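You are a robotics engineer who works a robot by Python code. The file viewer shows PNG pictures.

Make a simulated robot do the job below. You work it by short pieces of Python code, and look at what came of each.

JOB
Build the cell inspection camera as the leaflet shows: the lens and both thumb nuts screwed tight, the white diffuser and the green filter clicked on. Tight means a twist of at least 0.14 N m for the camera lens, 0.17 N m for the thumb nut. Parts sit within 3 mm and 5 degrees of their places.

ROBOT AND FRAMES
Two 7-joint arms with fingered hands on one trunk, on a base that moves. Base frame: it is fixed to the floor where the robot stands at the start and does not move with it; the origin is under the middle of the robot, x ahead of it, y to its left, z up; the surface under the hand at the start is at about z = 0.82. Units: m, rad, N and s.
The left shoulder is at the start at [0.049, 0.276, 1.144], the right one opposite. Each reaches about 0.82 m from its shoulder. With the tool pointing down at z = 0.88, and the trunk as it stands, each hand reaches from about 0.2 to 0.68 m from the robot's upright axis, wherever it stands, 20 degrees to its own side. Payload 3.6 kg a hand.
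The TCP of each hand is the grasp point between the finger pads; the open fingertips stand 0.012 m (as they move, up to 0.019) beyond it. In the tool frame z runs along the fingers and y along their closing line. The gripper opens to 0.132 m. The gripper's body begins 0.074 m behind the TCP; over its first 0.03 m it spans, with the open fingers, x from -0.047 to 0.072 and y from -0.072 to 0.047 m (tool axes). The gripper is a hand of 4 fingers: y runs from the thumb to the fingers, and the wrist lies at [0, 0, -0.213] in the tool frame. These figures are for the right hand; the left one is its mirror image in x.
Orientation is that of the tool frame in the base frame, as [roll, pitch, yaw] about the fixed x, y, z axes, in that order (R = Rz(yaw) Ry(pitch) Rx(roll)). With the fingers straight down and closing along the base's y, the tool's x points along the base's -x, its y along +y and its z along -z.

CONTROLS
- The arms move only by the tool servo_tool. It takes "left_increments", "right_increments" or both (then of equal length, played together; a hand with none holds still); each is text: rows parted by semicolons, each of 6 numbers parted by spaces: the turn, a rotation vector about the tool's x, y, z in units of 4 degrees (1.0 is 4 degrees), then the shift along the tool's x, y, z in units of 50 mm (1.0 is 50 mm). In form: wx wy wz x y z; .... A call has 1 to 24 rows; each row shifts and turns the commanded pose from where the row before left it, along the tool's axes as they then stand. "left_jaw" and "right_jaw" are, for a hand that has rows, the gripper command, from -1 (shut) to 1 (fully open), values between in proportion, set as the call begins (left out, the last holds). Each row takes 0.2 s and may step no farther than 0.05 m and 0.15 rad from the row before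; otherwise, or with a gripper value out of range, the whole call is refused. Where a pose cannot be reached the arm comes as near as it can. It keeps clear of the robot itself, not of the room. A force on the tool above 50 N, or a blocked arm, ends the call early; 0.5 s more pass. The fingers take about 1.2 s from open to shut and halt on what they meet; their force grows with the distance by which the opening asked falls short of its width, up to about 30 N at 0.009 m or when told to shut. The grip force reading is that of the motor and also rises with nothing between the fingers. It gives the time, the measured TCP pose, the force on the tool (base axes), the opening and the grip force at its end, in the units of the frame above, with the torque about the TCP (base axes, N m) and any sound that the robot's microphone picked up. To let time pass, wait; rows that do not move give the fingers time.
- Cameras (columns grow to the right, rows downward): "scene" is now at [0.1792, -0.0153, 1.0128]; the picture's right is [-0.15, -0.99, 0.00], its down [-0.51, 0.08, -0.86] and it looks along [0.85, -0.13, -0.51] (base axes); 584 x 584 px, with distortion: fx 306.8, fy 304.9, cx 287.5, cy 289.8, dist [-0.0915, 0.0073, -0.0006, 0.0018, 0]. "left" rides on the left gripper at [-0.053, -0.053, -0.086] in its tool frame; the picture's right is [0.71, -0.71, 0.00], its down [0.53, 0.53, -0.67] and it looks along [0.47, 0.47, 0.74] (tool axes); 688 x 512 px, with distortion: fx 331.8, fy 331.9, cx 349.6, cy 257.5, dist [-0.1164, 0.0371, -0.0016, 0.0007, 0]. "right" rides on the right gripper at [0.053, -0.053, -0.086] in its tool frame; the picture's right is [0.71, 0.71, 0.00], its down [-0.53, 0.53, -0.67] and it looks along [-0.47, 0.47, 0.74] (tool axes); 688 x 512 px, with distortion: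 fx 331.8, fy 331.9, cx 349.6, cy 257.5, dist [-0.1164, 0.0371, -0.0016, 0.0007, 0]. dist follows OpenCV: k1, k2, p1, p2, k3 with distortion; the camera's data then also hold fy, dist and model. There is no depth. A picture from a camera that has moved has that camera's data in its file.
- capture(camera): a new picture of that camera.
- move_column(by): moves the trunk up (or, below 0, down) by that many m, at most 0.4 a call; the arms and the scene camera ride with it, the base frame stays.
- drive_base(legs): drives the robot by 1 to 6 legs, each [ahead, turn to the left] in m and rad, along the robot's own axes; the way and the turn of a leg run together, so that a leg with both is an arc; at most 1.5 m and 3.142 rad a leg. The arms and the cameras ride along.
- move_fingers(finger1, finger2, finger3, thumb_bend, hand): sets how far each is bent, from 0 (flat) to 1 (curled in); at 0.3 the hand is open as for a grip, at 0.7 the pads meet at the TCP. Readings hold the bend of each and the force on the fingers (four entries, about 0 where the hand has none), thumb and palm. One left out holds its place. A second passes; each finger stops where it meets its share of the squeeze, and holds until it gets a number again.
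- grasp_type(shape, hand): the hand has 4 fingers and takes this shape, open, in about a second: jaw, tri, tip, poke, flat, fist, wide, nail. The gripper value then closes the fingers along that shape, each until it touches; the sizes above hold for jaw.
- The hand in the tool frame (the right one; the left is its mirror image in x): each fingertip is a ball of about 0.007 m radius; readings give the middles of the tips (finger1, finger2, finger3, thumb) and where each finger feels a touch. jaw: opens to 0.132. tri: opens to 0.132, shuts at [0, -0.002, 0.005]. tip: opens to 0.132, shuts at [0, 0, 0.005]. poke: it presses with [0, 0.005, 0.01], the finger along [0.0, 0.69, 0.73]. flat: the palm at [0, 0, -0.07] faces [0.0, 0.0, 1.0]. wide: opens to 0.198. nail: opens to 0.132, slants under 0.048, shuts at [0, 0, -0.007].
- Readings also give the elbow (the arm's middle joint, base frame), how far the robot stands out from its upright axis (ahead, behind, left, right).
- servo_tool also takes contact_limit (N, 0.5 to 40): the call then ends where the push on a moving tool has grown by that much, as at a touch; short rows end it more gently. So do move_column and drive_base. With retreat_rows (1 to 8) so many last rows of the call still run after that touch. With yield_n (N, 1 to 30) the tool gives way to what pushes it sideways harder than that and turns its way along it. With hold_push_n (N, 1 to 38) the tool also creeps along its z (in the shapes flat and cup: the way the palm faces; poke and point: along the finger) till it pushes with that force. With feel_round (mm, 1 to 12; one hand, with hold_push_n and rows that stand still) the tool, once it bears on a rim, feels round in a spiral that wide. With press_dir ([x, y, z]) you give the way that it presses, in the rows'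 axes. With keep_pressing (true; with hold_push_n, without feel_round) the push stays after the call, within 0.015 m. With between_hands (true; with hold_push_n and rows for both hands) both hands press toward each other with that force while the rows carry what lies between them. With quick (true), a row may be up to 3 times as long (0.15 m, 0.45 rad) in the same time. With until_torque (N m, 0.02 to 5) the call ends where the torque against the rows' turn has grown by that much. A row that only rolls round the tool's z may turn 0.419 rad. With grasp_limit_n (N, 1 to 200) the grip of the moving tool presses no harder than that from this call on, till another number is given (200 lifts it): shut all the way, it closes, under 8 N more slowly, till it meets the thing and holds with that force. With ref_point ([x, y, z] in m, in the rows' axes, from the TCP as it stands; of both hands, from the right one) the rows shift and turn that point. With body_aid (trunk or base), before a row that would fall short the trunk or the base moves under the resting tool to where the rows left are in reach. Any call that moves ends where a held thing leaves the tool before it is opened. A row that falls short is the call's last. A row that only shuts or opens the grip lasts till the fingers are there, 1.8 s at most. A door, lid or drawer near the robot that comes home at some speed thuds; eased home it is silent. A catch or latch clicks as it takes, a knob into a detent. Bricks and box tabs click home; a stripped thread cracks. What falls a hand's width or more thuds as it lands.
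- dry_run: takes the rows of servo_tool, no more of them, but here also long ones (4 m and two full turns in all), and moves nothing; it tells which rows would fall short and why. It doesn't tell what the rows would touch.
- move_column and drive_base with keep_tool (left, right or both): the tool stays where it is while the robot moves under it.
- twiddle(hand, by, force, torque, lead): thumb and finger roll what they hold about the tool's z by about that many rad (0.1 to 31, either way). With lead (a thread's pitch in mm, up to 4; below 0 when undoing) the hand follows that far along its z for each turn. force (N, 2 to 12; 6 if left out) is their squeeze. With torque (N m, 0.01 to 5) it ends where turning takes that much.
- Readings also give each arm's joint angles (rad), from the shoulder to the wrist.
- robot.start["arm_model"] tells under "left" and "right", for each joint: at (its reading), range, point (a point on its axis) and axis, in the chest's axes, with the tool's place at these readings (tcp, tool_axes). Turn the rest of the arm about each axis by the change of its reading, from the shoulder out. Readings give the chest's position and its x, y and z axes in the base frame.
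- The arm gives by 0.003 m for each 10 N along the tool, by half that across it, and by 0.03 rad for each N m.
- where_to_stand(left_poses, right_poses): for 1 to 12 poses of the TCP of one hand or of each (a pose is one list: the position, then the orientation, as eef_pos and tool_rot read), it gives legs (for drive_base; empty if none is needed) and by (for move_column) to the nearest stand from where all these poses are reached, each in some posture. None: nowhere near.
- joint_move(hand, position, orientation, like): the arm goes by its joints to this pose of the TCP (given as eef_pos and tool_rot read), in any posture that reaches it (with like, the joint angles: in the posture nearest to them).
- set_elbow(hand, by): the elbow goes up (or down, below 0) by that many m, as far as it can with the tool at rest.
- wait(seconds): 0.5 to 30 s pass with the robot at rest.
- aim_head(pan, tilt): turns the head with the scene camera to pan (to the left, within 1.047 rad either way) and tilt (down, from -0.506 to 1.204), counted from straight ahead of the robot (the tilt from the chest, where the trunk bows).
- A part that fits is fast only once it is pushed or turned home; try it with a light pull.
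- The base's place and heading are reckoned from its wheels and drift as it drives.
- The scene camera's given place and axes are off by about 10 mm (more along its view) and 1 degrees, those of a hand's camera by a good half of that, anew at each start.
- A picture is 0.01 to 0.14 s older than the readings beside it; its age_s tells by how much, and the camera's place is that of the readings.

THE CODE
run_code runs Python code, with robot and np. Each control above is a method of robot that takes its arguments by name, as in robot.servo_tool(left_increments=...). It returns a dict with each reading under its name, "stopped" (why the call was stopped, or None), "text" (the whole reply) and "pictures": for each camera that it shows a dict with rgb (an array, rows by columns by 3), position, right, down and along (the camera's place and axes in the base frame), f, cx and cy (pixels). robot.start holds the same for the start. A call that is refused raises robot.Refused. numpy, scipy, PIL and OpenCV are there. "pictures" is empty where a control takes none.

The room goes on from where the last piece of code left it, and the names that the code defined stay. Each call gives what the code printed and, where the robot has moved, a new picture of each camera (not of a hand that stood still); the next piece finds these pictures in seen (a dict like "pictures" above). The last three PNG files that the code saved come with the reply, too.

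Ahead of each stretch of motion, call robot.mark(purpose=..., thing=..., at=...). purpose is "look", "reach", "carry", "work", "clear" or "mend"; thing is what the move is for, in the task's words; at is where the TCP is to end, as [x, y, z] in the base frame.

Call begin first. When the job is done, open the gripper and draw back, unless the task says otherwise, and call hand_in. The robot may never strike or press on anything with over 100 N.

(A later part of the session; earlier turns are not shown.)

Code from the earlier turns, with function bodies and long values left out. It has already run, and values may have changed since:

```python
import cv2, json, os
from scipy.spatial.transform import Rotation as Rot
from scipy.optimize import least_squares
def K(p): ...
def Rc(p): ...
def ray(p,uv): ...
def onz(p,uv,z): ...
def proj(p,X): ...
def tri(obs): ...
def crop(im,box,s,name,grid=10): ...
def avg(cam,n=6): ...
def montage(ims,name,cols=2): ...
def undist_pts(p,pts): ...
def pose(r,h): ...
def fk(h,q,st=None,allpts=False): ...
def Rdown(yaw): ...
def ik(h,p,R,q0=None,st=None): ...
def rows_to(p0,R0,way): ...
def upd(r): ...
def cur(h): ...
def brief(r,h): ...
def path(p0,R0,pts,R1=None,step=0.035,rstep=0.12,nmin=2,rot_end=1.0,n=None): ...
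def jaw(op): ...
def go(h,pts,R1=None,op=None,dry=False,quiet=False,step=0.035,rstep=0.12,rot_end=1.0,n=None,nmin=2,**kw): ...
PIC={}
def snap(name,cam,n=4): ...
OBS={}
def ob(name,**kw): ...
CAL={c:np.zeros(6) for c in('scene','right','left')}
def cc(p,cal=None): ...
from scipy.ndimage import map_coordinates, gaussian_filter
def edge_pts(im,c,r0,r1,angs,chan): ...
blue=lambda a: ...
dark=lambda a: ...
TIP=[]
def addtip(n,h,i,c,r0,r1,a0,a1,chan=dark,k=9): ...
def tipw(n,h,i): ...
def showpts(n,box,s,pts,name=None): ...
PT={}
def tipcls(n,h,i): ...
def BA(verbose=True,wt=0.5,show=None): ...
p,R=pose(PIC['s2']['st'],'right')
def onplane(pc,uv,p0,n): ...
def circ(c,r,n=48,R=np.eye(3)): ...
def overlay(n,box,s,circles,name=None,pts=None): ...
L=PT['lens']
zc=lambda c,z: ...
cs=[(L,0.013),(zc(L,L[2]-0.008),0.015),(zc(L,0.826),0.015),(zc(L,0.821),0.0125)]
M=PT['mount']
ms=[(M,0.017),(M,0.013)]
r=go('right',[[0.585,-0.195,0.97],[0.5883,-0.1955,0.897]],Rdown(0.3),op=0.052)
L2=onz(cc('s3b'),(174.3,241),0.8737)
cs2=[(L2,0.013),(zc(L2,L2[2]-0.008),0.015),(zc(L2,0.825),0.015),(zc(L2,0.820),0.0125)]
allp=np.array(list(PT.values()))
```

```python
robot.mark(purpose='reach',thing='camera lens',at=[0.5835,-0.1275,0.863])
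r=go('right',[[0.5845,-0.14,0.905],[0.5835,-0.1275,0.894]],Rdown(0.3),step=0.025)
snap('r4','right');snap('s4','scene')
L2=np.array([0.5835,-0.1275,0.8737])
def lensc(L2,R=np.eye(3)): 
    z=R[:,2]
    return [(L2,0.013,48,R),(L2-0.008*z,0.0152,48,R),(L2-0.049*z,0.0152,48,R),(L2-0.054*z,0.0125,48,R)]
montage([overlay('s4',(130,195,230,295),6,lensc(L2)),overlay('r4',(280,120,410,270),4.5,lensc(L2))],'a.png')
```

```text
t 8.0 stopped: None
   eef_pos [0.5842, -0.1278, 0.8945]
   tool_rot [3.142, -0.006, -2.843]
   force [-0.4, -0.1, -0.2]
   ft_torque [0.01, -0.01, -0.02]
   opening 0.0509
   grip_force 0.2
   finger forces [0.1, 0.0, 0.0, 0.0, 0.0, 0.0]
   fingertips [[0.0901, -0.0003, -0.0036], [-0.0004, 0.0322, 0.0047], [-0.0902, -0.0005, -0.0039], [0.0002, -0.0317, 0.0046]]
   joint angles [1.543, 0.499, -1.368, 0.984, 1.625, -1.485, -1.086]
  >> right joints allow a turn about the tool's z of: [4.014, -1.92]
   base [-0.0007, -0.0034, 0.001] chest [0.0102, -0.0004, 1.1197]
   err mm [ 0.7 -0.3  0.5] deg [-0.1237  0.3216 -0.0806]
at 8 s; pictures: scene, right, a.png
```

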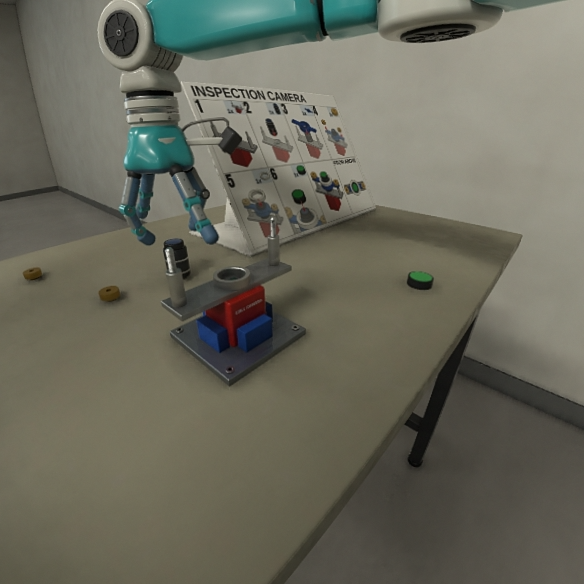

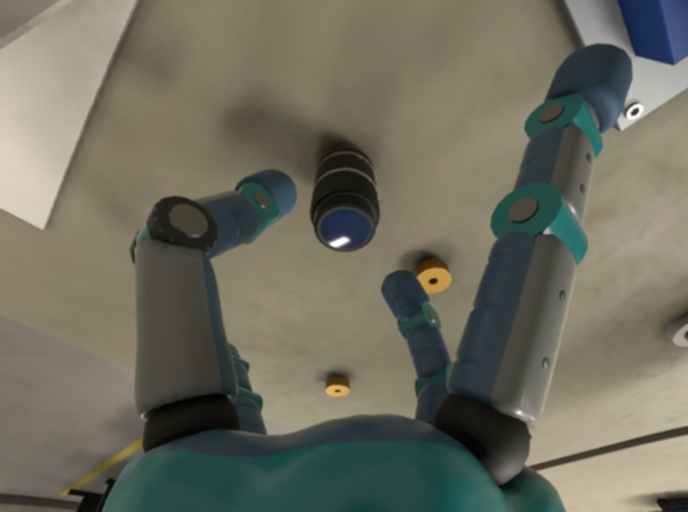

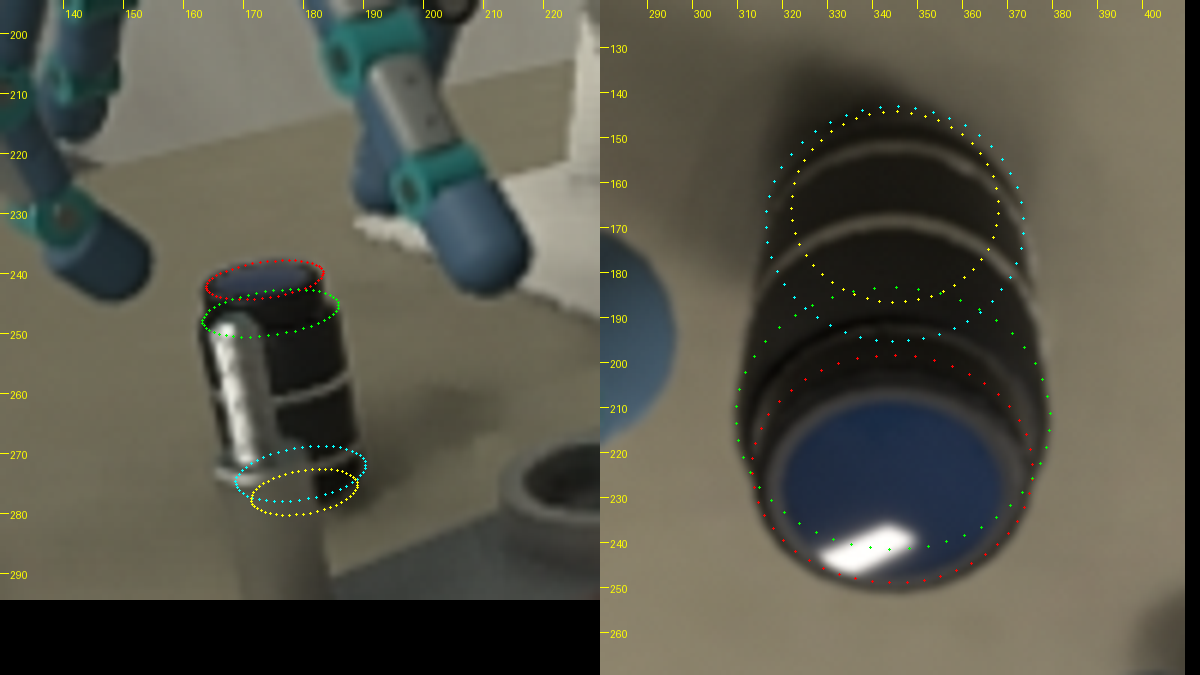

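```python
def darkc(n,uv,r=4):
    im=PIC[n]['rgb'].astype(float).mean(-1); c=np.array(uv,float)
    for _ in range(4):
        yy,xx=np.mgrid[int(c[1])-r-1:int(c[1])+r+3,int(c[0])-r-1:int(c[0])+r+3]; v=im[yy,xx]; m=np.hypot(xx-c[0],yy-c[1])<=r
        lo=v[m].min(); hi=np.percentile(v[m],75); w=np.clip((lo+0.6*(hi-lo))-v,0,None)*m
        c=np.array([(w*xx).sum(),(w*yy).sum()])/w.sum()
    return tuple(c)
def auto(n,keys,r=4):
    for k in keys:
        u=proj(cc(n),PT[k])[0]; c=darkc(n,u,r); print(n,k,np.round(u,1),np.round(np.array(c)-u,1)); ob(k,**{n:c})
auto('r4',['nutA','sFL'],5); auto('r4',['nutB'],3); auto('r3',['sFL'],4); auto('r3',['nutB'],3)
auto('s4',['nutA','nutB','sFL','sNL','sNR'],3)
ob('lf',r3=(254.5,80.3))
def ell(n,c,r0,r1,chan,angs=np.arange(0,360,15)):
    P=edge_pts(PIC[n]['rgb'],c,r0,r1,angs,chan); e=cv2.fitEllipse(P.astype(np.float32)); return e,P
e,P=ell('r4',(344.3,229),16,28,blue); print(e)
e2,P2=ell('r2',(279.8,137.8),10,17,blue); print(e2)
def circfit(n,P,z,c0):
    W=np.array([onz(cc(n),u,z) for u in P])[:,:2]
    s=least_squares(lambda x:np.linalg.norm(W-x[:2],axis=1)-x[2],[c0[0],c0[1],0.01],loss='soft_l1',f_scale=0.0003); return np.r_[s.x[:2],z],s.x[2],np.std(s.fun)
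c,rr,sd=circfit('r4',P,0.8745,L2); print(c,rr,sd); ob('lens2',r4=tuple(proj(cc('r4'),c)[0]),s4=(173.3,241.2))
c,rr,sd=circfit('r2',P2,0.8745,L); print(c,rr,sd); ob('lens',r2=tuple(proj(cc('r2'),c)[0]))
addtip('r4','right',3,(272,194),18,33,-100,30)
addtip('r4','right',1,(400,289),12,27,-190,-70)
addtip('r4','right',0,(600,78),25,50,-130,-10)
addtip('s4','right',0,(209.5,236),5,12,10,120,blue)
addtip('s4','right',1,(148,238),4,11,0,130,blue)
addtip('s3','right',3,(236.5,214),4,9,10,170,blue)
addtip('s3','right',1,(196.5,225),4,9,0,130,blue)
auto('s3',['nutA','nutB','sFL','sNL','sNR'],3)
BA(False,show=['r4','s4','s3'])
p,R=cur('right'); print('lens in tool',R.T@(PT['lens2']-p))
```

```text
r4 nutA [433.6 281.1] [-0.8 -0.4]
r4 sFL [638.  110.7] [-3.5  0.7]
r4 nutB [336.8 391.7] [ 0.4 -1.2]
r3 sFL [633.9 203.1] [ 0.1 -0.5]
r3 nutB [369.6 406.3] [ 0.3 -0.7]
s4 nutA [107.9 289.9] [-0.1 -0.1]
s4 nutB [ 31.  270.2] [-0.3  0.1]
s4 sFL [178.6 329.2] [ 0.5 -0.2]
s4 sNL [229.2 369.1] [ 0.1 -0.3]
s4 sNR [294.9 326.8] [-0.2  0.1]
((343.90411376953125, 229.40191650390625), (41.53394317626953, 48.497982025146484), 79.73680877685547)
((279.486083984375, 138.9322052001953), (25.387062072753906, 28.137340545654297), 127.12230682373047)
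[ 0.5845 -0.126   0.8745] 0.010401359682053808 0.0005804749904640622
[ 0.5894 -0.195   0.8745] 0.01060319283700734 0.00010234136309010264
s3 nutA [107.9 290. ] [-0.2 -0.1]
s3 nutB [ 31.  270.3] [-0.3  0.1]
s3 sFL [178.5 329.3] [0.8 0.3]
s3 sNL [229.1 369.2] [-0.1 -0.2]
s3 sNR [294.8 326.9] [-0.1 -0. ]
cost 43.847217377447535 rad 0.008660928141942706 off [-0.2549 -1.3629  2.0344  0.7329  2.9987  0.9167  0.      0.    ]
scene [-0.3246 -0.5782  0.1914] [ 2.6106 -1.2419  3.2305] sd [0.864  1.4726 0.8853]
right [-0.3576 -0.3006  0.5315] [  2.3177  -2.1462 -11.9625] sd [0.3676 0.7581 0.9377]
left [ 0.  0. -0.] [-0.  0.  0.] sd [4.4 4.4 4.4]
sFL [ 0.4411 -0.0915  0.8286] [0.6 0.4 1.1]
sNL [ 0.3601 -0.1146  0.8288] [0.6 0.5 1.1]
sNR [ 0.3817 -0.1943  0.8298] [2.5 1.8 2.3]
sFR [ 0.4645 -0.172   0.8284] [0.5 0.5 1.6]
tR [ 0.4279 -0.197   0.9311] [0.5 0.4 1.1]
tL [ 0.3949 -0.0909  0.9322] [0.6 0.5 1.2]
mount [ 0.4119 -0.1439  0.8896] [0.6 0.4 1.1]
pNL [ 0.3793 -0.0878  0.8819] [0.7 0.5 1.2]
pFL [ 0.4103 -0.078   0.8824] [0.7 0.5 1.2]
nutA [ 0.5689 -0.0314  0.8323] [0.5 0.4 1.1]
nutB [0.7046 0.0745 0.8333] [0.8 0.6 1.2]
lens [ 0.5894 -0.1948  0.8736] [0.5 0.4 1.2]
lf [ 0.6033 -0.2533  0.828 ] [0.6 0.4 1.4]
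bhR [0.6103 0.2422 0.8345] [1.7 1.4 1.7]
lens2 [ 0.5849 -0.1257  0.8742] [0.4 0.5 1.2]
('sFL', 'r4', array([ 0.3, -0. ]))
('sFL', 's4', array([-0.2,  0.3]))
('sFL', 's3', array([-0.5, -0.3]))
('sNL', 's4', array([-0. ,  0.2]))
('sNL', 's3', array([0.1, 0.1]))
('sNR', 's4', array([ 0.1, -0. ]))
('sNR', 's3', array([0., 0.]))
('tL', 's0', array([ 1.1, -0. ]))
('nutA', 'r4', array([-0. ,  0.1]))
('nutA', 's4', array([0.2, 0.1]))
('nutA', 's3', array([0.2, 0.1]))
('nutB', 'r4', array([-0.3,  0.2]))
('nutB', 's4', array([0.2, 0.1]))
('nutB', 's3', array([ 0.2, -0. ]))
('lens2', 'r4', array([-0. , -0.2]))
('lens2', 's4', array([-0.7, -0.4]))
(('r4', 'right', 3), 'r4', array([-0.3, -0.1,  0.2,  0.3,  0.4,  0.5,  0.5,  0.4,  0.3]))
(('r4', 'right', 1), 'r4', array([-0.2,  0.1,  0.2,  0.4,  0.6,  0.4,  0.6,  0.7,  0.8]))
(('r4', 'right', 0), 'r4', array([-0.3, -0.2, -0.1, -0.1, -0. ,  0. ,  0.1,  0. , -0.1]))
(('s4', 'right', 0), 's4', array([-0.6, -0.4, -0.4, -0.5, -0.6, -0.3, -0.2, -0.2, -0.2]))
(('s4', 'right', 1), 's4', array([-0.2,  0.1,  0.5,  0.4,  0.7,  0.8,  1. ,  1. ,  0.8]))
(('s3', 'right', 3), 's3', array([-0.1, -0. , -0.2, -0.7, -0.8, -0.6, -0.4, -0.6, -0.6]))
(('s3', 'right', 1), 's3', array([ 0.1,  0.4,  0.3,  0.4,  0.6,  0.5,  0.4,  0.2, -0. ]))
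lens in tool [-0.0014  0.0018  0.0203]
at 8 s; pictures: none, as the robot has not moved
```

```python
L2=PT['lens2']
r=go('right',[[L2[0],L2[1],0.863]],Rdown(0.3),step=0.015)
Z='0 0 0 0 0 0'
def still(n): return '; '.join([Z]*n)
r=upd(robot.servo_tool(right_increments=Z,right_jaw=-1,grasp_limit_n=12)); brief(r,'right')
snap('r5','right');snap('s5','scene')
montage([overlay('s5',(130,195,230,295),6,lensc(L2)),overlay('r5',(270,150,420,330),4,lensc(L2))],'a.png')
```

```text
t 9.1 stopped: None
   eef_pos [0.583, -0.1268, 0.8626]
   tool_rot [-3.14, 0.003, -2.842]
   force [0.2, 0.2, 0.5]
   ft_torque [0.05, 0.0, 0.01]
   opening 0.0509
   grip_force 0.1
   finger forces [0.0, 0.0, 0.1, 0.1, 0.0, 0.1]
   fingertips [[0.0901, -0.0003, -0.0036], [-0.0004, 0.0322, 0.0047], [-0.0902, -0.0005, -0.0039], [0.0002, -0.0317, 0.0046]]
   joint angles [1.497, 0.475, -1.405, 0.97, 1.606, -1.414, -1.086]
  >> right joints allow a turn about the tool's z of: [4.014, -1.92]
   base [-0.0007, -0.0034, 0.001] chest [0.0092, 0.0005, 1.1224]
   err mm [-1.8903 -1.1195 -0.4   ] deg [-0.0364 -0.1912 -0.0235]
t 10.8 stopped: None
   eef_pos [0.5832, -0.1265, 0.8626]
   tool_rot [-3.14, 0.003, -2.842]
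   force [-0.2, -0.6, 0.3]
   ft_torque [0.0, 0.01, -0.01]
   opening 0.0282
   grip_force 12.0
   finger forces [0.1, 10.6, 0.1, 0.0, 10.6, 0.0]
   fingertips [[0.0876, 0.0001, -0.0024], [0.0, 0.0192, 0.0051], [-0.0885, -0.0004, -0.0031], [0.0006, -0.0197, 0.0048]]
   joint angles [1.497, 0.473, -1.405, 0.97, 1.606, -1.414, -1.086]
  >> right joints allow a turn about the tool's z of: [4.014, -1.92]
   base [-0.0007, -0.0034, 0.001] chest [0.0094, 0.0005, 1.1224]
at 11 s; pictures: scene, right, a.png
```

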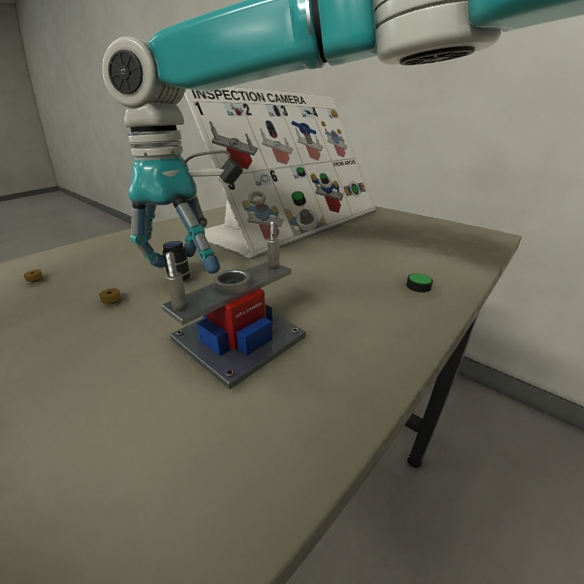

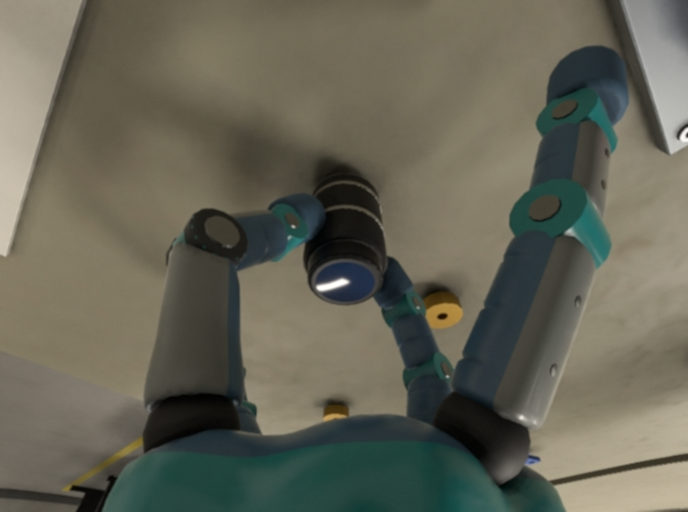

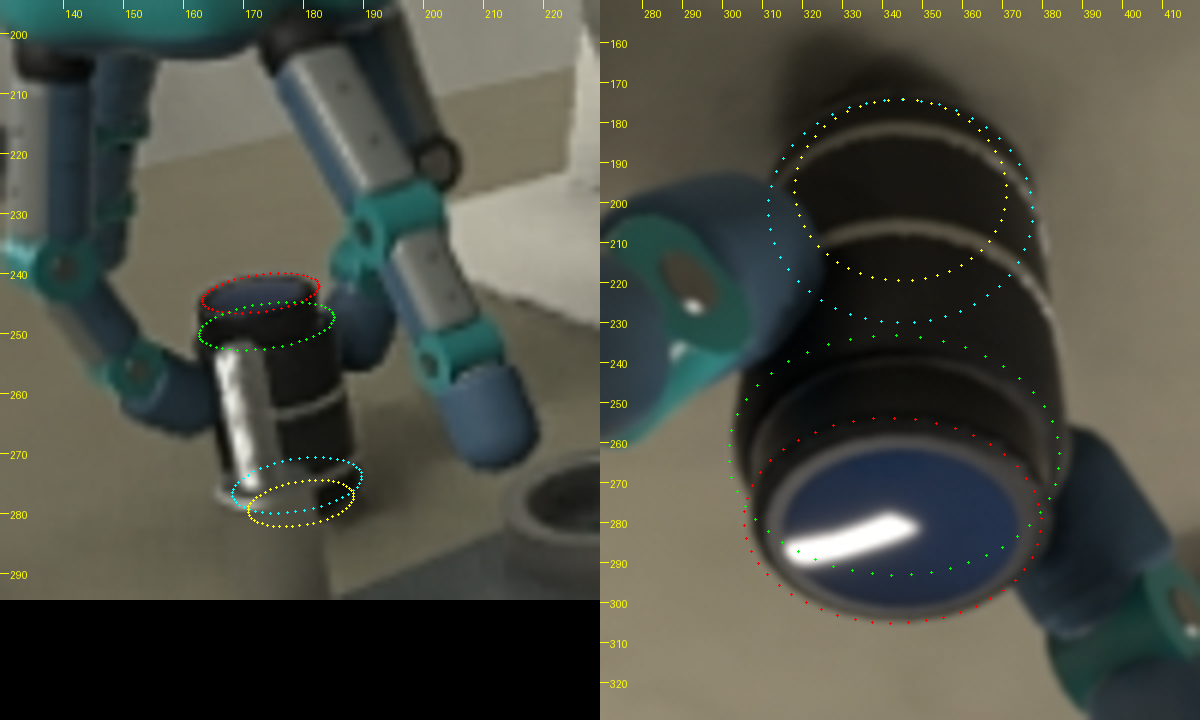

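```python
e,P=ell('r5',(344.3,281),17,33,blue,np.r_[np.arange(0,130,10),np.arange(200,360,10)]); c,rr,sd=circfit('r5',P,L2[2],L2); print(c,rr,sd)
p,R=cur('right'); LT=R.T@(c-p); print('lens top in tool',LT)
M=PT['mount']; R1=Rdown(0.9)
tgt=np.array([M[0],M[1],M[2]+0.054+0.007])-R1@LT; print(tgt)
robot.mark(purpose='carry',thing='camera lens',at=list(tgt-[0,0,0.007]))
pts=[[p[0],p[1],0.96],[0.50,-0.135,0.985],[tgt[0],tgt[1],0.975],tgt]
go('right',pts,R1,dry=True,step=0.025,rot_end=0.85)
r=go('right',pts,R1,step=0.025,rot_end=0.85)
snap('r6','right');snap('s6','scene')
p,R=cur('right'); Lw=p+R@LT; print('lens top',Lw,'mount',M)
ms=[(M,0.017),(M,0.013)]
montage([overlay('s6',(185,190,280,305),6,lensc(Lw)+ms),overlay('r6',(270,140,420,320),4,lensc(Lw)+ms)],'a.png')
```

```text
[ 0.5845 -0.1247  0.8742] 0.010192645256430145 9.699794654676961e-05
lens top in tool [-0.0018  0.0013 -0.0116]
[ 0.4118 -0.1462  0.9391]
15 every row is in reach
right fingertips at the last pose, as now bent (base frame): [[0.358, -0.215, 0.94], [0.397, -0.134, 0.933], [0.468, -0.077, 0.941], [0.428, -0.158, 0.933]]
t 14.3 stopped: None
   eef_pos [0.4134, -0.1459, 0.9382]
   tool_rot [3.138, 0.003, -2.244]
   force [-0.6, -0.2, -0.3]
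   ft_torque [-0.03, 0.0, 0.03]
   opening 0.0277
   grip_force 12.3
   finger forces [0.0, 10.3, 0.1, 0.1, 10.4, 0.1]
   fingertips [[0.0758, -0.0003, 0.0035], [0.0, 0.0192, 0.0051], [-0.0747, 0.0008, 0.0039], [0.0006, -0.0197, 0.0048]]
   joint angles [1.513, 0.888, -1.314, 1.948, 1.639, -1.492, -1.103]
  >> right joints allow a turn about the tool's z of: [4.014, -1.745]
   base [-0.0007, -0.0034, 0.001] chest [0.0081, -0.0002, 1.1274]
   err mm [ 1.5723  0.2712 -0.8972] deg [ 0.2627  0.0541 -0.1376]
lens top [ 0.4135 -0.1437  0.9498] mount [ 0.4119 -0.1439  0.8896]
at 14 s; pictures: scene, right, a.png
```

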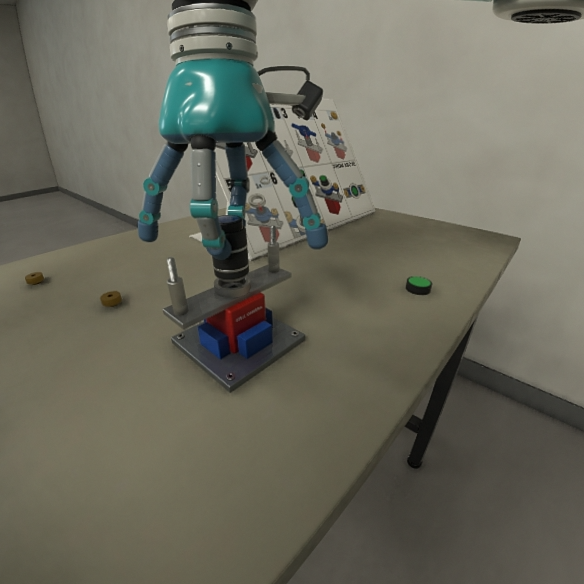

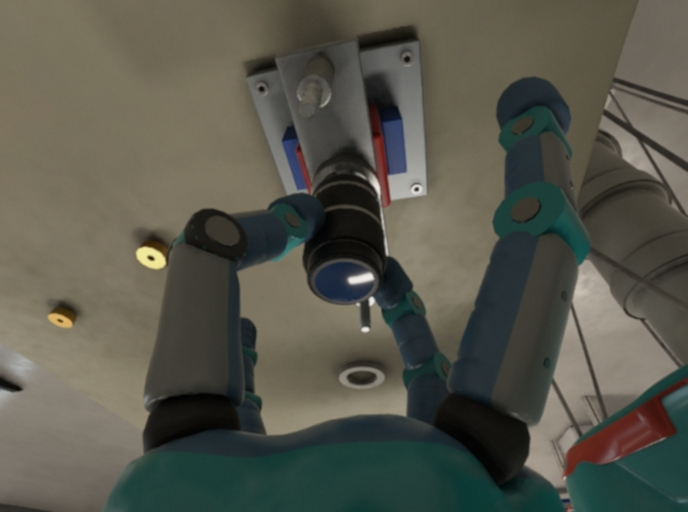

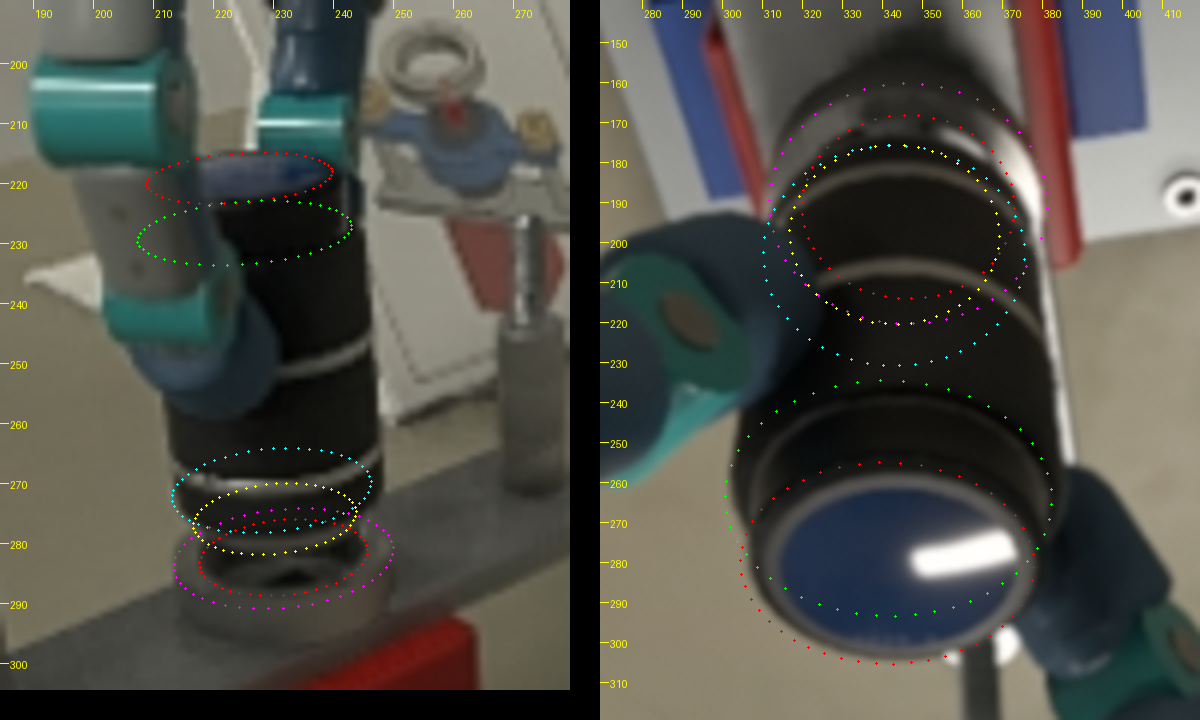

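```python
auto('r6',['sFR','sNR','sNL'],4); auto('r6',['nutA','nutB'],3); auto('s6',['nutA','nutB','sFL','sNL','sNR'],3)
addtip('r6','right',0,(533,108),22,42,-150,-20)
addtip('s6','right',0,(317.5,238),6,13,10,170,blue)
addtip('s6','right',2,(148.5,233),5,12,10,170,blue)
montage([overlay('r6',(285,45,345,125),7,[],pts=[PT['tR']]),overlay('r6',(340,285,390,345),9,[],pts=[PT['tL']]),overlay('s6',(155,245,205,325),7,[],pts=[PT['tL']]),overlay('s6',(250,215,300,285),8,[],pts=[PT['tR']])],'a.png',2)
BA(False,show=['r6','s6'])
crop(PIC['s6'],(200,235,265,305),14,'b.png')
```

```text
r6 sFR [261.2  88. ] [-0.   0.6]
r6 sNR [410.9  61.5] [-4.2 -2.8]
r6 sNL [416.8 189.2] [-0.6 -0.3]
r6 nutA [149.8 257.9] [ 0.8 -0. ]
r6 nutB [ 58.6 320.9] [ 1.1 -0.6]
s6 nutA [109.6 295.3] [-0.2  0. ]
s6 nutB [ 32.8 275.1] [-0.2 -0.2]
s6 sFL [180.1 335.5] [0.6 0.5]
s6 sNL [230.  375.7] [-0.1 -0.1]
s6 sNR [294.5 333.1] [-0.  -0.5]
cost 56.57374474437995 rad 0.008651606240761498 off [-0.0027 -0.8427  1.497  -0.1692  2.9825  1.4759  0.      0.    ]
scene [-0.3013 -0.637   0.1323] [ 3.1891 -0.7178  3.9127] sd [0.6246 1.2489 0.7851]
right [-0.2775 -0.3694  0.4416] [  2.539   -2.2488 -12.1283] sd [0.3095 0.7191 0.8142]
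left [-0.  0. -0.] [-0.  0.  0.] sd [4.4 4.4 4.4]
sFL [ 0.441  -0.0919  0.8279] [0.4 0.3 1. ]
sNL [ 0.3603 -0.1151  0.828 ] [0.4 0.4 1. ]
sNR [ 0.3839 -0.196   0.8276] [0.4 0.3 1. ]
sFR [ 0.4646 -0.1726  0.8285] [0.3 0.4 1.4]
tR [ 0.4278 -0.1972  0.9305] [0.4 0.3 1. ]
tL [ 0.395  -0.0913  0.9315] [0.5 0.4 1.1]
mount [ 0.4119 -0.1442  0.889 ] [0.4 0.3 1. ]
pNL [ 0.3794 -0.0882  0.8812] [0.6 0.4 1.1]
pFL [ 0.4104 -0.0784  0.8816] [0.6 0.4 1.1]
nutA [ 0.5689 -0.0316  0.8316] [0.4 0.4 1. ]
nutB [0.7048 0.0745 0.8324] [0.8 0.6 1.1]
lens [ 0.5897 -0.195   0.8729] [0.5 0.4 1.1]
lf [ 0.6037 -0.2537  0.8272] [0.5 0.4 1.3]
bhR [0.6105 0.2422 0.8335] [1.6 1.3 1.6]
lens2 [ 0.5849 -0.1258  0.8736] [0.4 0.5 1.2]
('sFL', 's6', array([-0.6, -0.5]))
('sNL', 'r6', array([0.1, 0.3]))
('sNL', 's6', array([0., 0.]))
('sNR', 'r6', array([ 0.1, -0.1]))
('sNR', 's6', array([-0.1,  0.3]))
('sFR', 'r6', array([ 0., -0.]))
('tL', 's0', array([ 1.1, -0. ]))
('nutA', 'r6', array([-0.1, -0.1]))
('nutA', 's6', array([ 0. , -0.1]))
('nutB', 'r6', array([-0.1,  0.2]))
('nutB', 's6', array([0.1, 0.1]))
(('r2', 'right', 1), 'r2', array([ 0.5,  0.3, -0.1, -0.3, -0.8, -0.9, -0.8, -0.7, -0.7]))
(('r0', 'right', 0), 'r0', array([0.1, 0.4, 0.5, 0.7, 0.9, 0.9, 0.8, 0.7, 1.1]))
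(('s4', 'right', 1), 's4', array([-0.1,  0.2,  0.6,  0.5,  0.8,  0.9,  1. ,  1. ,  0.7]))
(('r6', 'right', 0), 'r6', array([-0.4, -0.5, -0.7, -0.7, -0.7, -0.7, -0.6, -0.3,  0.3]))
(('s6', 'right', 0), 's6', array([-0.2,  0. ,  0.1,  0.1,  0.1,  0.3,  0.6,  0.5,  0.2]))
(('s6', 'right', 2), 's6', array([-0.9, -0.7, -0.4, -0.6, -0.9, -0.8, -0.3,  0.3,  0.4]))
at 14 s; pictures: a.png, b.png
```

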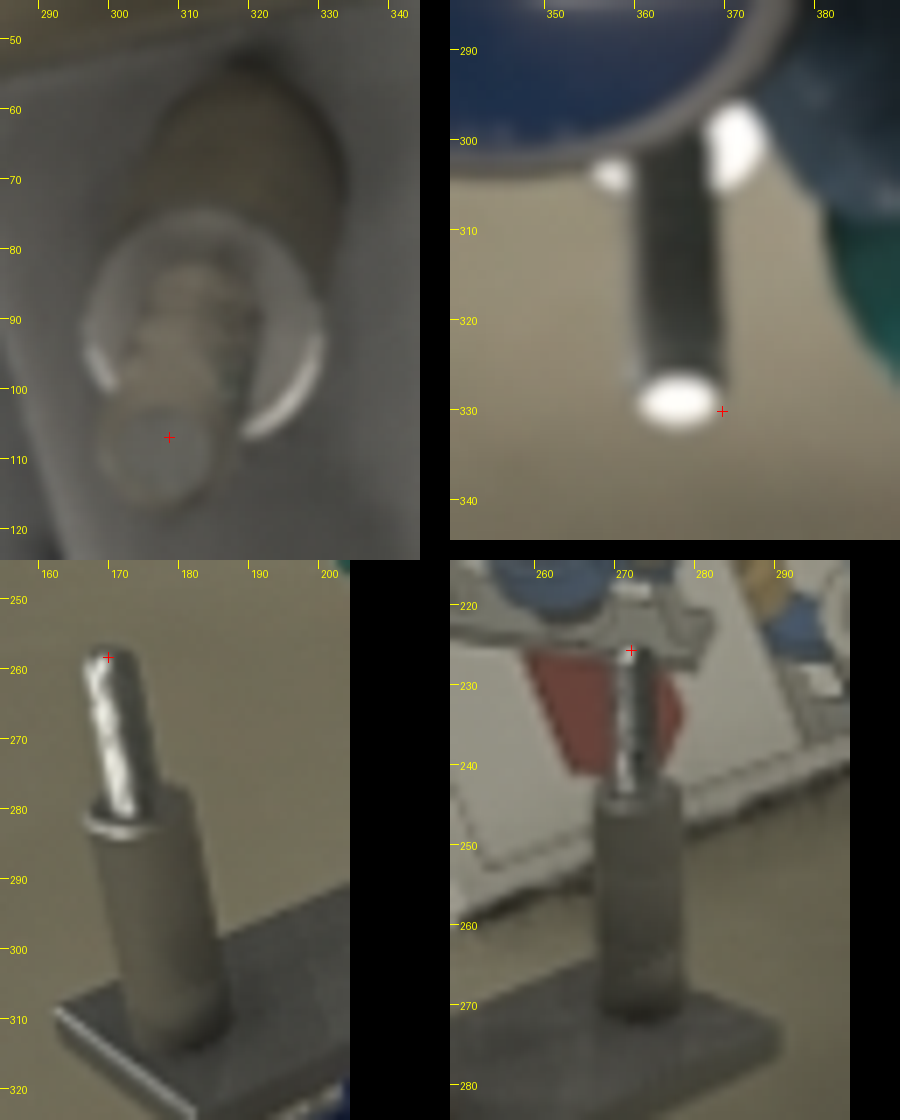

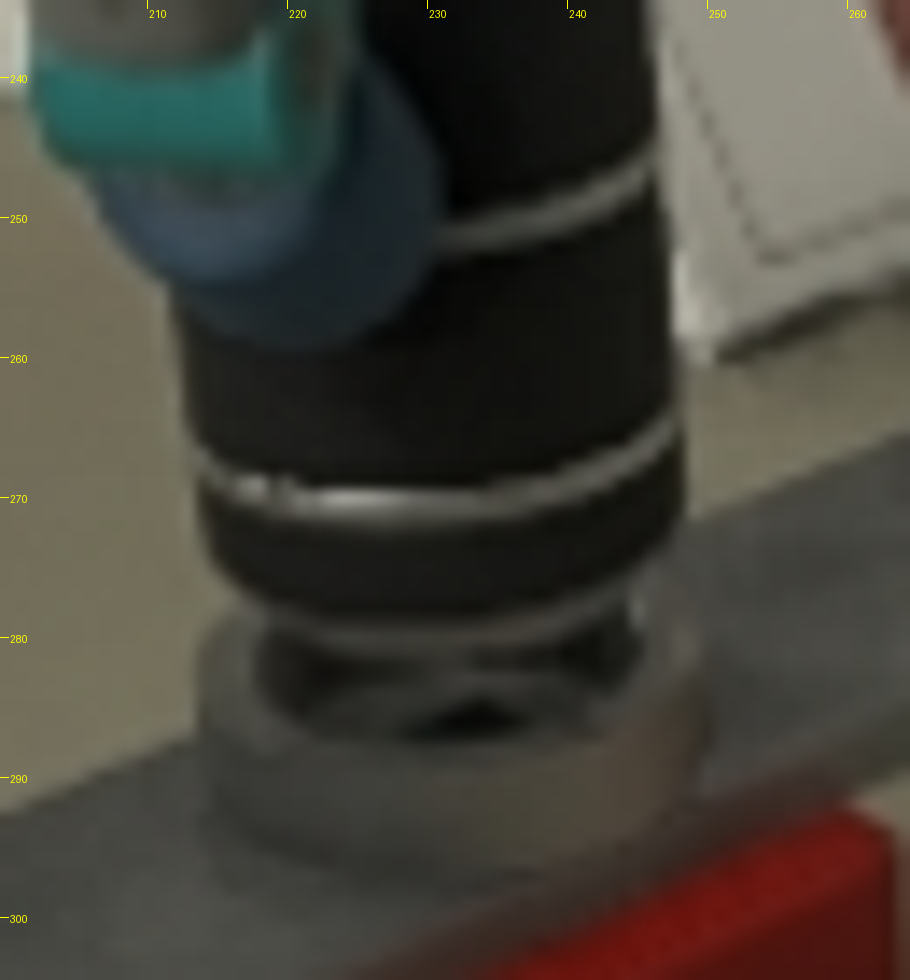

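```python
ob('tR',r6=(307.5,109.3),s6=(272.2,225.8)); ob('tL',r6=(364.9,329.0),s6=(170.4,258.2)); del OBS['tL']['r0']
BA(False,show=['r6'])
def ridge(n,xs,yf,h=3):
    f=gaussian_filter(PIC[n]['rgb'].astype(float).mean(-1),0.6); out=[]
    for x in xs:
        yy=np.arange(yf(x)-h,yf(x)+h,0.1); v=map_coordinates(f,[yy,0*yy+x],order=3); out.append((x,yy[np.argmax(v)]))
    return np.array(out)
def via(*p): c=np.polyfit([q[0] for q in p],[q[1] for q in p],len(p)-1); return lambda x:np.polyval(c,x)
lo6=ridge('r6',np.arange(322,374,3),via((320,189),(345,181),(374,193)))
hi6=ridge('r6',np.arange(326,378,3),via((325,209),(345,205.5),(378,221)))
slo=ridge('s6',np.arange(216,247,2),via((215,268),(230,270.3),(246,265.5)),2)
shi=ridge('s6',np.arange(232,246,2),via((232,251.3),(240,249.8),(245,247.3)),2)
e,top6=ell('r6',(344,281),17,33,blue,np.r_[np.arange(30,300,10)])
def raydist_circle(pc,uv,c,ax,r):
    out=[]
    for u in uv:
        X=onplane(pc,u,c,ax); o,d=ray(pc,u); out.append((np.linalg.norm(X-c)-r))
    return np.array(out)
def pixres(pc,uv,c,ax,r):
    a=np.cross(ax,[1,0,0]);a/=np.linalg.norm(a);b=np.cross(ax,a); t=np.linspace(0,2*np.pi,1440)
    Q=proj(pc,c+r*(np.outer(np.cos(t),a)+np.outer(np.sin(t),b))); T=np.gradient(Q,axis=0);T/=np.linalg.norm(T,axis=1)[:,None]
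    k=np.argmin(np.linalg.norm(uv[:,None]-Q[None],axis=2),axis=1); D=uv-Q[k]; return D[:,0]*T[k,1]-D[:,1]*T[k,0]
lo4=ridge('r4',np.arange(323,368,3),via((322,160),(344,152),(368,161)))
hi4=ridge('r4',np.arange(320,371,3),via((319,178),(344,168),(371,180)))
e,top4=ell('r4',(344.3,229),16,28,blue,np.r_[np.arange(-180,80,10)])
lo3=ridge('r3b',np.arange(384,418,3),via((383,240),(402,233.5),(418,238.5)))
hi3=ridge('r3b',np.arange(384,426,3),via((383,262),(406,253),(426,261)))
c4,c6,cs6,c3=cc('r4'),cc('r6'),cc('s6'),cc('r3b')
def f(x):
    T4=x[0:3];T6=x[3:6];ax=np.array([x[6],x[7],1]);ax/=np.linalg.norm(ax);d1,d2,rr,rg=x[8:12];up=np.array([0,0,1.])
    return np.r_[pixres(c4,top4,T4,up,rg),pixres(c4,hi4,T4-d1*up,up,rr),pixres(c4,lo4,T4-d2*up,up,rr),pixres(c3,hi3,T4-d1*up,up,rr),pixres(c3,lo3,T4-d2*up,up,rr),
      pixres(c6,top6,T6,ax,rg),pixres(c6,hi6,T6-d1*ax,ax,rr),pixres(c6,lo6,T6-d2*ax,ax,rr),pixres(cs6,shi,T6-d1*ax,ax,rr),pixres(cs6,slo,T6-d2*ax,ax,rr),(T4-PT['lens2'])/0.0003]
s=least_squares(f,np.r_[PT['lens2'],Lw,0,0,0.024,0.042,0.0155,0.0104],x_scale=0.001,diff_step=None,loss='soft_l1',f_scale=0.5)
x=s.x; print(x,np.std(s.fun)); ax=np.array([x[6],x[7],1]); Lb=x[3:6]-0.053*ax
print('tilt deg',np.degrees(x[6:8]),'bottom',Lb,'mount',PT['mount'],'mid posts',(PT['tL']+PT['tR'])/2,'mid screws',np.mean([PT[k] for k in['sFL','sNL','sNR','sFR']],0))
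p,R=cur('right'); print('top in tool',R.T@(x[3:6]-p),'bottom in tool',R.T@(Lb-p))
```

```text
cost 56.11156448433449 rad 0.00869906616176841 off [-0.212  -0.871   1.3928 -0.2405  2.979   1.5523 -0.      0.    ]
scene [-0.3432 -0.5546  0.0978] [ 2.6927 -0.9949  3.6885] sd [0.6071 1.1837 0.7814]
right [-0.2742 -0.4211  0.4646] [  2.7049  -2.4201 -11.8682] sd [0.2911 0.7165 0.792 ]
left [-0. -0.  0.] [-0. -0. -0.] sd [4.4 4.4 4.4]
sFL [ 0.4412 -0.0919  0.8277] [0.4 0.3 1. ]
sNL [ 0.3604 -0.1151  0.8279] [0.4 0.4 1. ]
sNR [ 0.3839 -0.1961  0.8276] [0.4 0.3 1. ]
sFR [ 0.4646 -0.1726  0.828 ] [0.3 0.4 1.3]
tR [ 0.428  -0.1971  0.9306] [0.3 0.3 1. ]
tL [ 0.3972 -0.0914  0.9309] [0.4 0.3 1. ]
mount [ 0.4121 -0.1442  0.8891] [0.4 0.3 1. ]
pNL [ 0.3794 -0.0881  0.8813] [0.5 0.4 1.1]
pFL [ 0.4104 -0.0783  0.8817] [0.6 0.3 1.1]
nutA [ 0.569  -0.0317  0.8313] [0.4 0.4 1. ]
nutB [0.705  0.0744 0.832 ] [0.7 0.6 1.1]
lens [ 0.5896 -0.1951  0.8729] [0.5 0.4 1.1]
lf [ 0.6035 -0.2537  0.8273] [0.5 0.3 1.3]
bhR [0.611  0.2424 0.833 ] [1.6 1.3 1.6]
lens2 [ 0.5849 -0.1258  0.8735] [0.4 0.5 1.2]
('sNL', 'r6', array([-0. ,  0.4]))
('sNR', 'r6', array([ 0.1, -0.1]))
('sFR', 'r6', array([-0.,  0.]))
('tR', 'r6', array([ 0.1, -0.1]))
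('tL', 'r6', array([-0. , -0.1]))
('nutA', 'r6', array([-0.1,  0. ]))
('nutB', 'r6', array([-0.1,  0.1]))
(('r0', 'right', 0), 'r0', array([0.1, 0.4, 0.5, 0.7, 0.9, 0.9, 0.8, 0.8, 1. ]))
(('r4', 'right', 1), 'r4', array([-0.3,  0.1,  0.3,  0.4,  0.7,  0.5,  0.7,  0.8,  0.9]))
(('s4', 'right', 1), 's4', array([-0.1,  0.2,  0.6,  0.5,  0.8,  0.9,  1. ,  1. ,  0.7]))
(('s3', 'right', 3), 's3', array([-0.1, -0. , -0.2, -0.7, -0.9, -0.7, -0.5, -0.7, -0.7]))
(('r6', 'right', 0), 'r6', array([-0.3, -0.4, -0.6, -0.6, -0.6, -0.6, -0.6, -0.4,  0.2]))
(('s6', 'right', 2), 's6', array([-1.2, -1. , -0.5, -0.7, -0.9, -0.7, -0.1,  0.5,  0.7]))
[ 0.5846 -0.1259  0.8734  0.4125 -0.1445  0.95   -0.0057  0.0149  0.0243  0.0421  0.0158  0.0103] 0.19334456385605173
tilt deg [-0.3273  0.8529] bottom [ 0.4128 -0.1453  0.897 ] mount [ 0.4121 -0.1442  0.8891] mid posts [ 0.4126 -0.1443  0.9308] mid screws [ 0.4125 -0.1439  0.8278]
top in tool [-0.0005  0.0016 -0.0118] bottom in tool [0.     0.0007 0.0412]
at 14 s; pictures: none, as the robot has not moved
```

```python
M=np.array([0.4124,-0.1442,0.8891]); p,R=cur('right'); LBt=R.T@(Lb-p); LTt=R.T@(x[3:6]-p)
R1=Rot.from_rotvec([0.005,0.002,0]).as_matrix()@Rdown(0.9)
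t1=M+[0,0,0.003]-R1@LBt
r=go('right',[t1],R1,n=2)
p,R=cur('right'); print('bottom',p+R@LBt)
```

```text
t 14.9 stopped: None
   eef_pos [0.4129, -0.1456, 0.9331]
   tool_rot [3.137, 0.002, -2.246]
   force [-0.4, -0.4, -0.5]
   ft_torque [-0.03, -0.02, 0.01]
   opening 0.0277
   grip_force 11.7
   finger forces [0.0, 10.4, 0.0, 0.0, 10.2, 0.1]
   fingertips [[0.0758, -0.0003, 0.0035], [0.0, 0.0192, 0.0051], [-0.0747, 0.0008, 0.0039], [0.0006, -0.0197, 0.0048]]
   joint angles [1.506, 0.883, -1.319, 1.946, 1.628, -1.487, -1.101]
  >> right joints allow a turn about the tool's z of: [4.014, -1.745]
   base [-0.0007, -0.0034, 0.001] chest [0.0083, -0.0001, 1.1274]
   err mm [-0.1319 -0.8078 -0.2054] deg [-0.0331  0.0204 -0.2522]
bottom [ 0.4123 -0.145   0.8919]
at 15 s; pictures: scene, right
```

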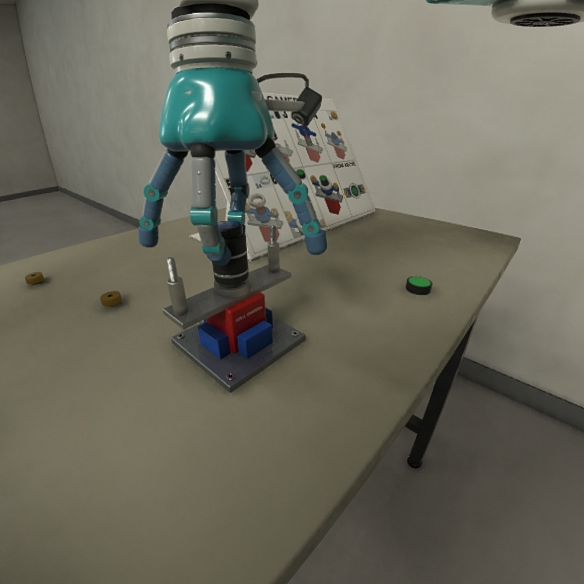

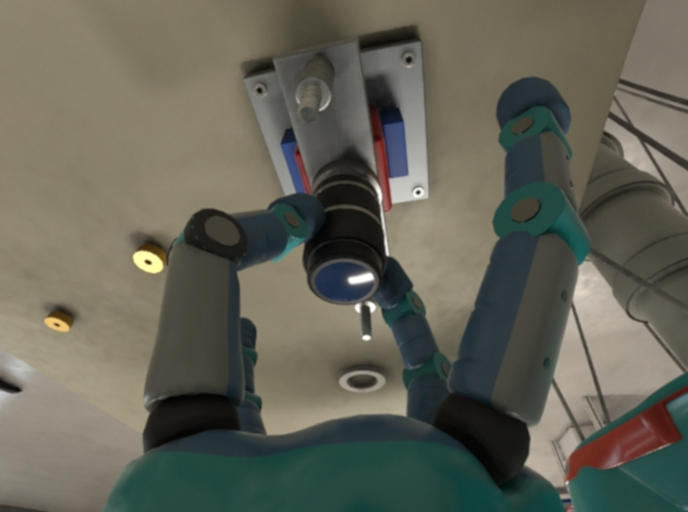

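```python
def lin(h,pts,R1=None,**kw):
    p0,R0=cur(h); R1=R0 if R1 is None else R1
    r=upd(robot.servo_tool(**{h+'_increments':rows_to(p0,R0,[(q,R1) for q in pts])},**kw)); brief(r,h); return r
p,R=cur('right'); q=p+[0.0001,0.0008,0]
r=lin('right',[q-[0,0,0.0015*k] for k in range(1,7)],contact_limit=3)
p,R=cur('right'); print('bottom',p+R@LBt)
snap('r7','right');snap('s7','scene')
montage([crop(PIC['s7'],(200,235,265,305),9,None),crop(PIC['r7'],(295,150,395,260),6,None)],'a.png')
```

```text
t 16.1 stopped: stopped in row 4 (right hand): the force on the tool changed by as much as was asked; the commanded pose now lies on the row's line, as far along as the tool got
   eef_pos [0.4129, -0.1442, 0.9318]
   tool_rot [3.138, 0.002, -2.245]
   force [-0.1, -1.3, 0.8]
   ft_torque [0.0, -0.02, -0.04]
   opening 0.0277
   grip_force 12.3
   finger forces [0.0, 10.9, 0.0, 0.0, 11.5, 0.0]
   fingertips [[0.0758, -0.0003, 0.0035], [0.0, 0.0192, 0.0051], [-0.0747, 0.0008, 0.0039], [0.0006, -0.0197, 0.0048]]
   joint angles [1.503, 0.878, -1.321, 1.944, 1.623, -1.485, -1.098]
  >> right joints allow a turn about the tool's z of: [4.014, -1.745]
  >> stopped in row 4 (right hand): the force on the tool changed by as much as was asked; the commanded pose now lies on the row's line, as far along as the tool got
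   base [-0.0007, -0.0034, 0.001] chest [0.0081, -0.0003, 1.1274]
bottom [ 0.4123 -0.1437  0.8906]
at 16 s; pictures: scene, a.png
```

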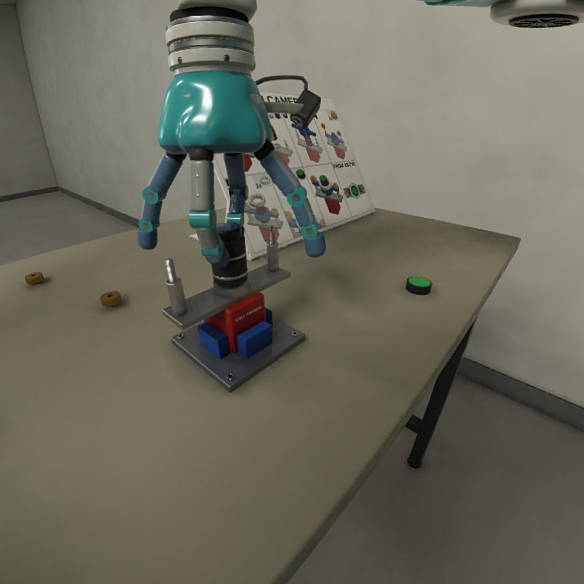

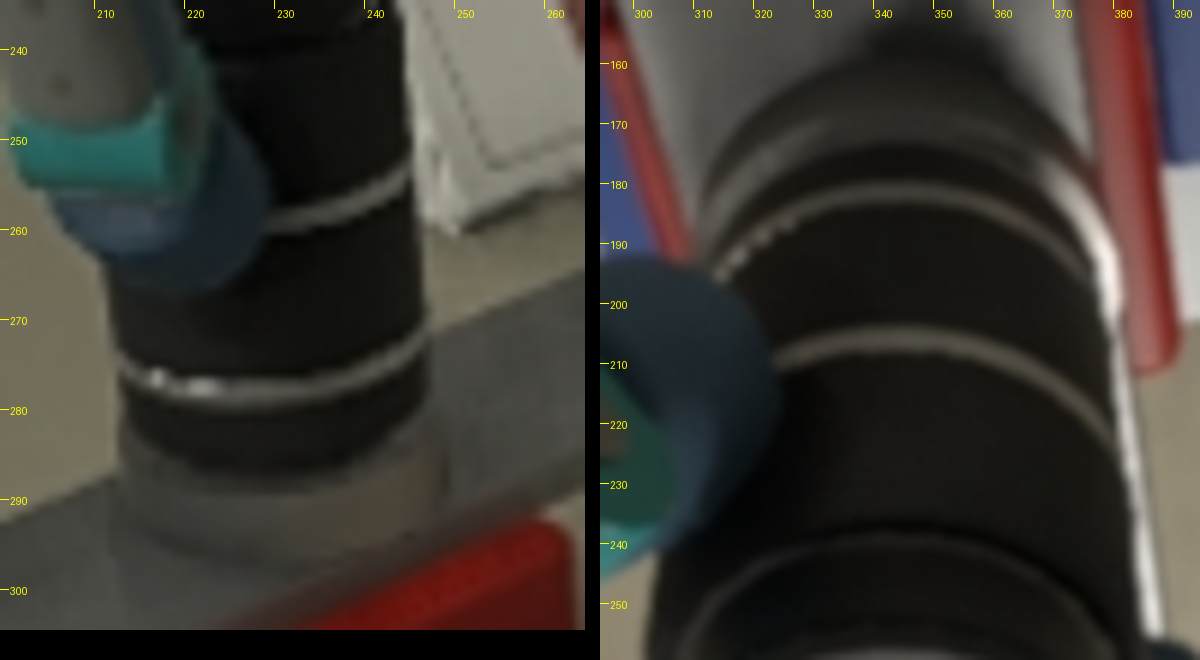

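```python
robot.mark(purpose='work',thing='camera lens',at=[0.4128,-0.1450,0.927])
p,R=cur('right'); q=p+[-0.0002,-0.0009,0]
r=lin('right',[(p+q)/2,q,q,q,q],hold_push_n=4)
p,R=cur('right'); print('bottom',p+R@LBt)
snap('r8','right');snap('s8','scene')
montage([crop(PIC['s8'],(200,235,265,305),9,None),crop(PIC['r8'],(295,150,395,260),6,None)],'a.png')
```

```text
t 17.4 stopped: None
   eef_pos [0.4132, -0.1444, 0.9306]
   tool_rot [3.138, 0.005, -2.245]
   force [-0.1, -1.2, 3.2]
   ft_torque [-0.03, 0.0, 0.02]
   opening 0.0278
   grip_force 11.9
   finger forces [0.0, 11.2, 0.0, 0.0, 12.0, 0.0]
   fingertips [[0.0758, -0.0003, 0.0035], [0.0, 0.0192, 0.0051], [-0.0747, 0.0008, 0.0039], [0.0006, -0.0197, 0.0048]]
   joint angles [1.501, 0.88, -1.321, 1.944, 1.621, -1.484, -1.1]
  >> right joints allow a turn about the tool's z of: [4.014, -1.745]
   base [-0.0007, -0.0034, 0.001] chest [0.008, -0.0002, 1.1274]
bottom [ 0.4127 -0.1438  0.8894]
at 17 s; pictures: scene, a.png
```

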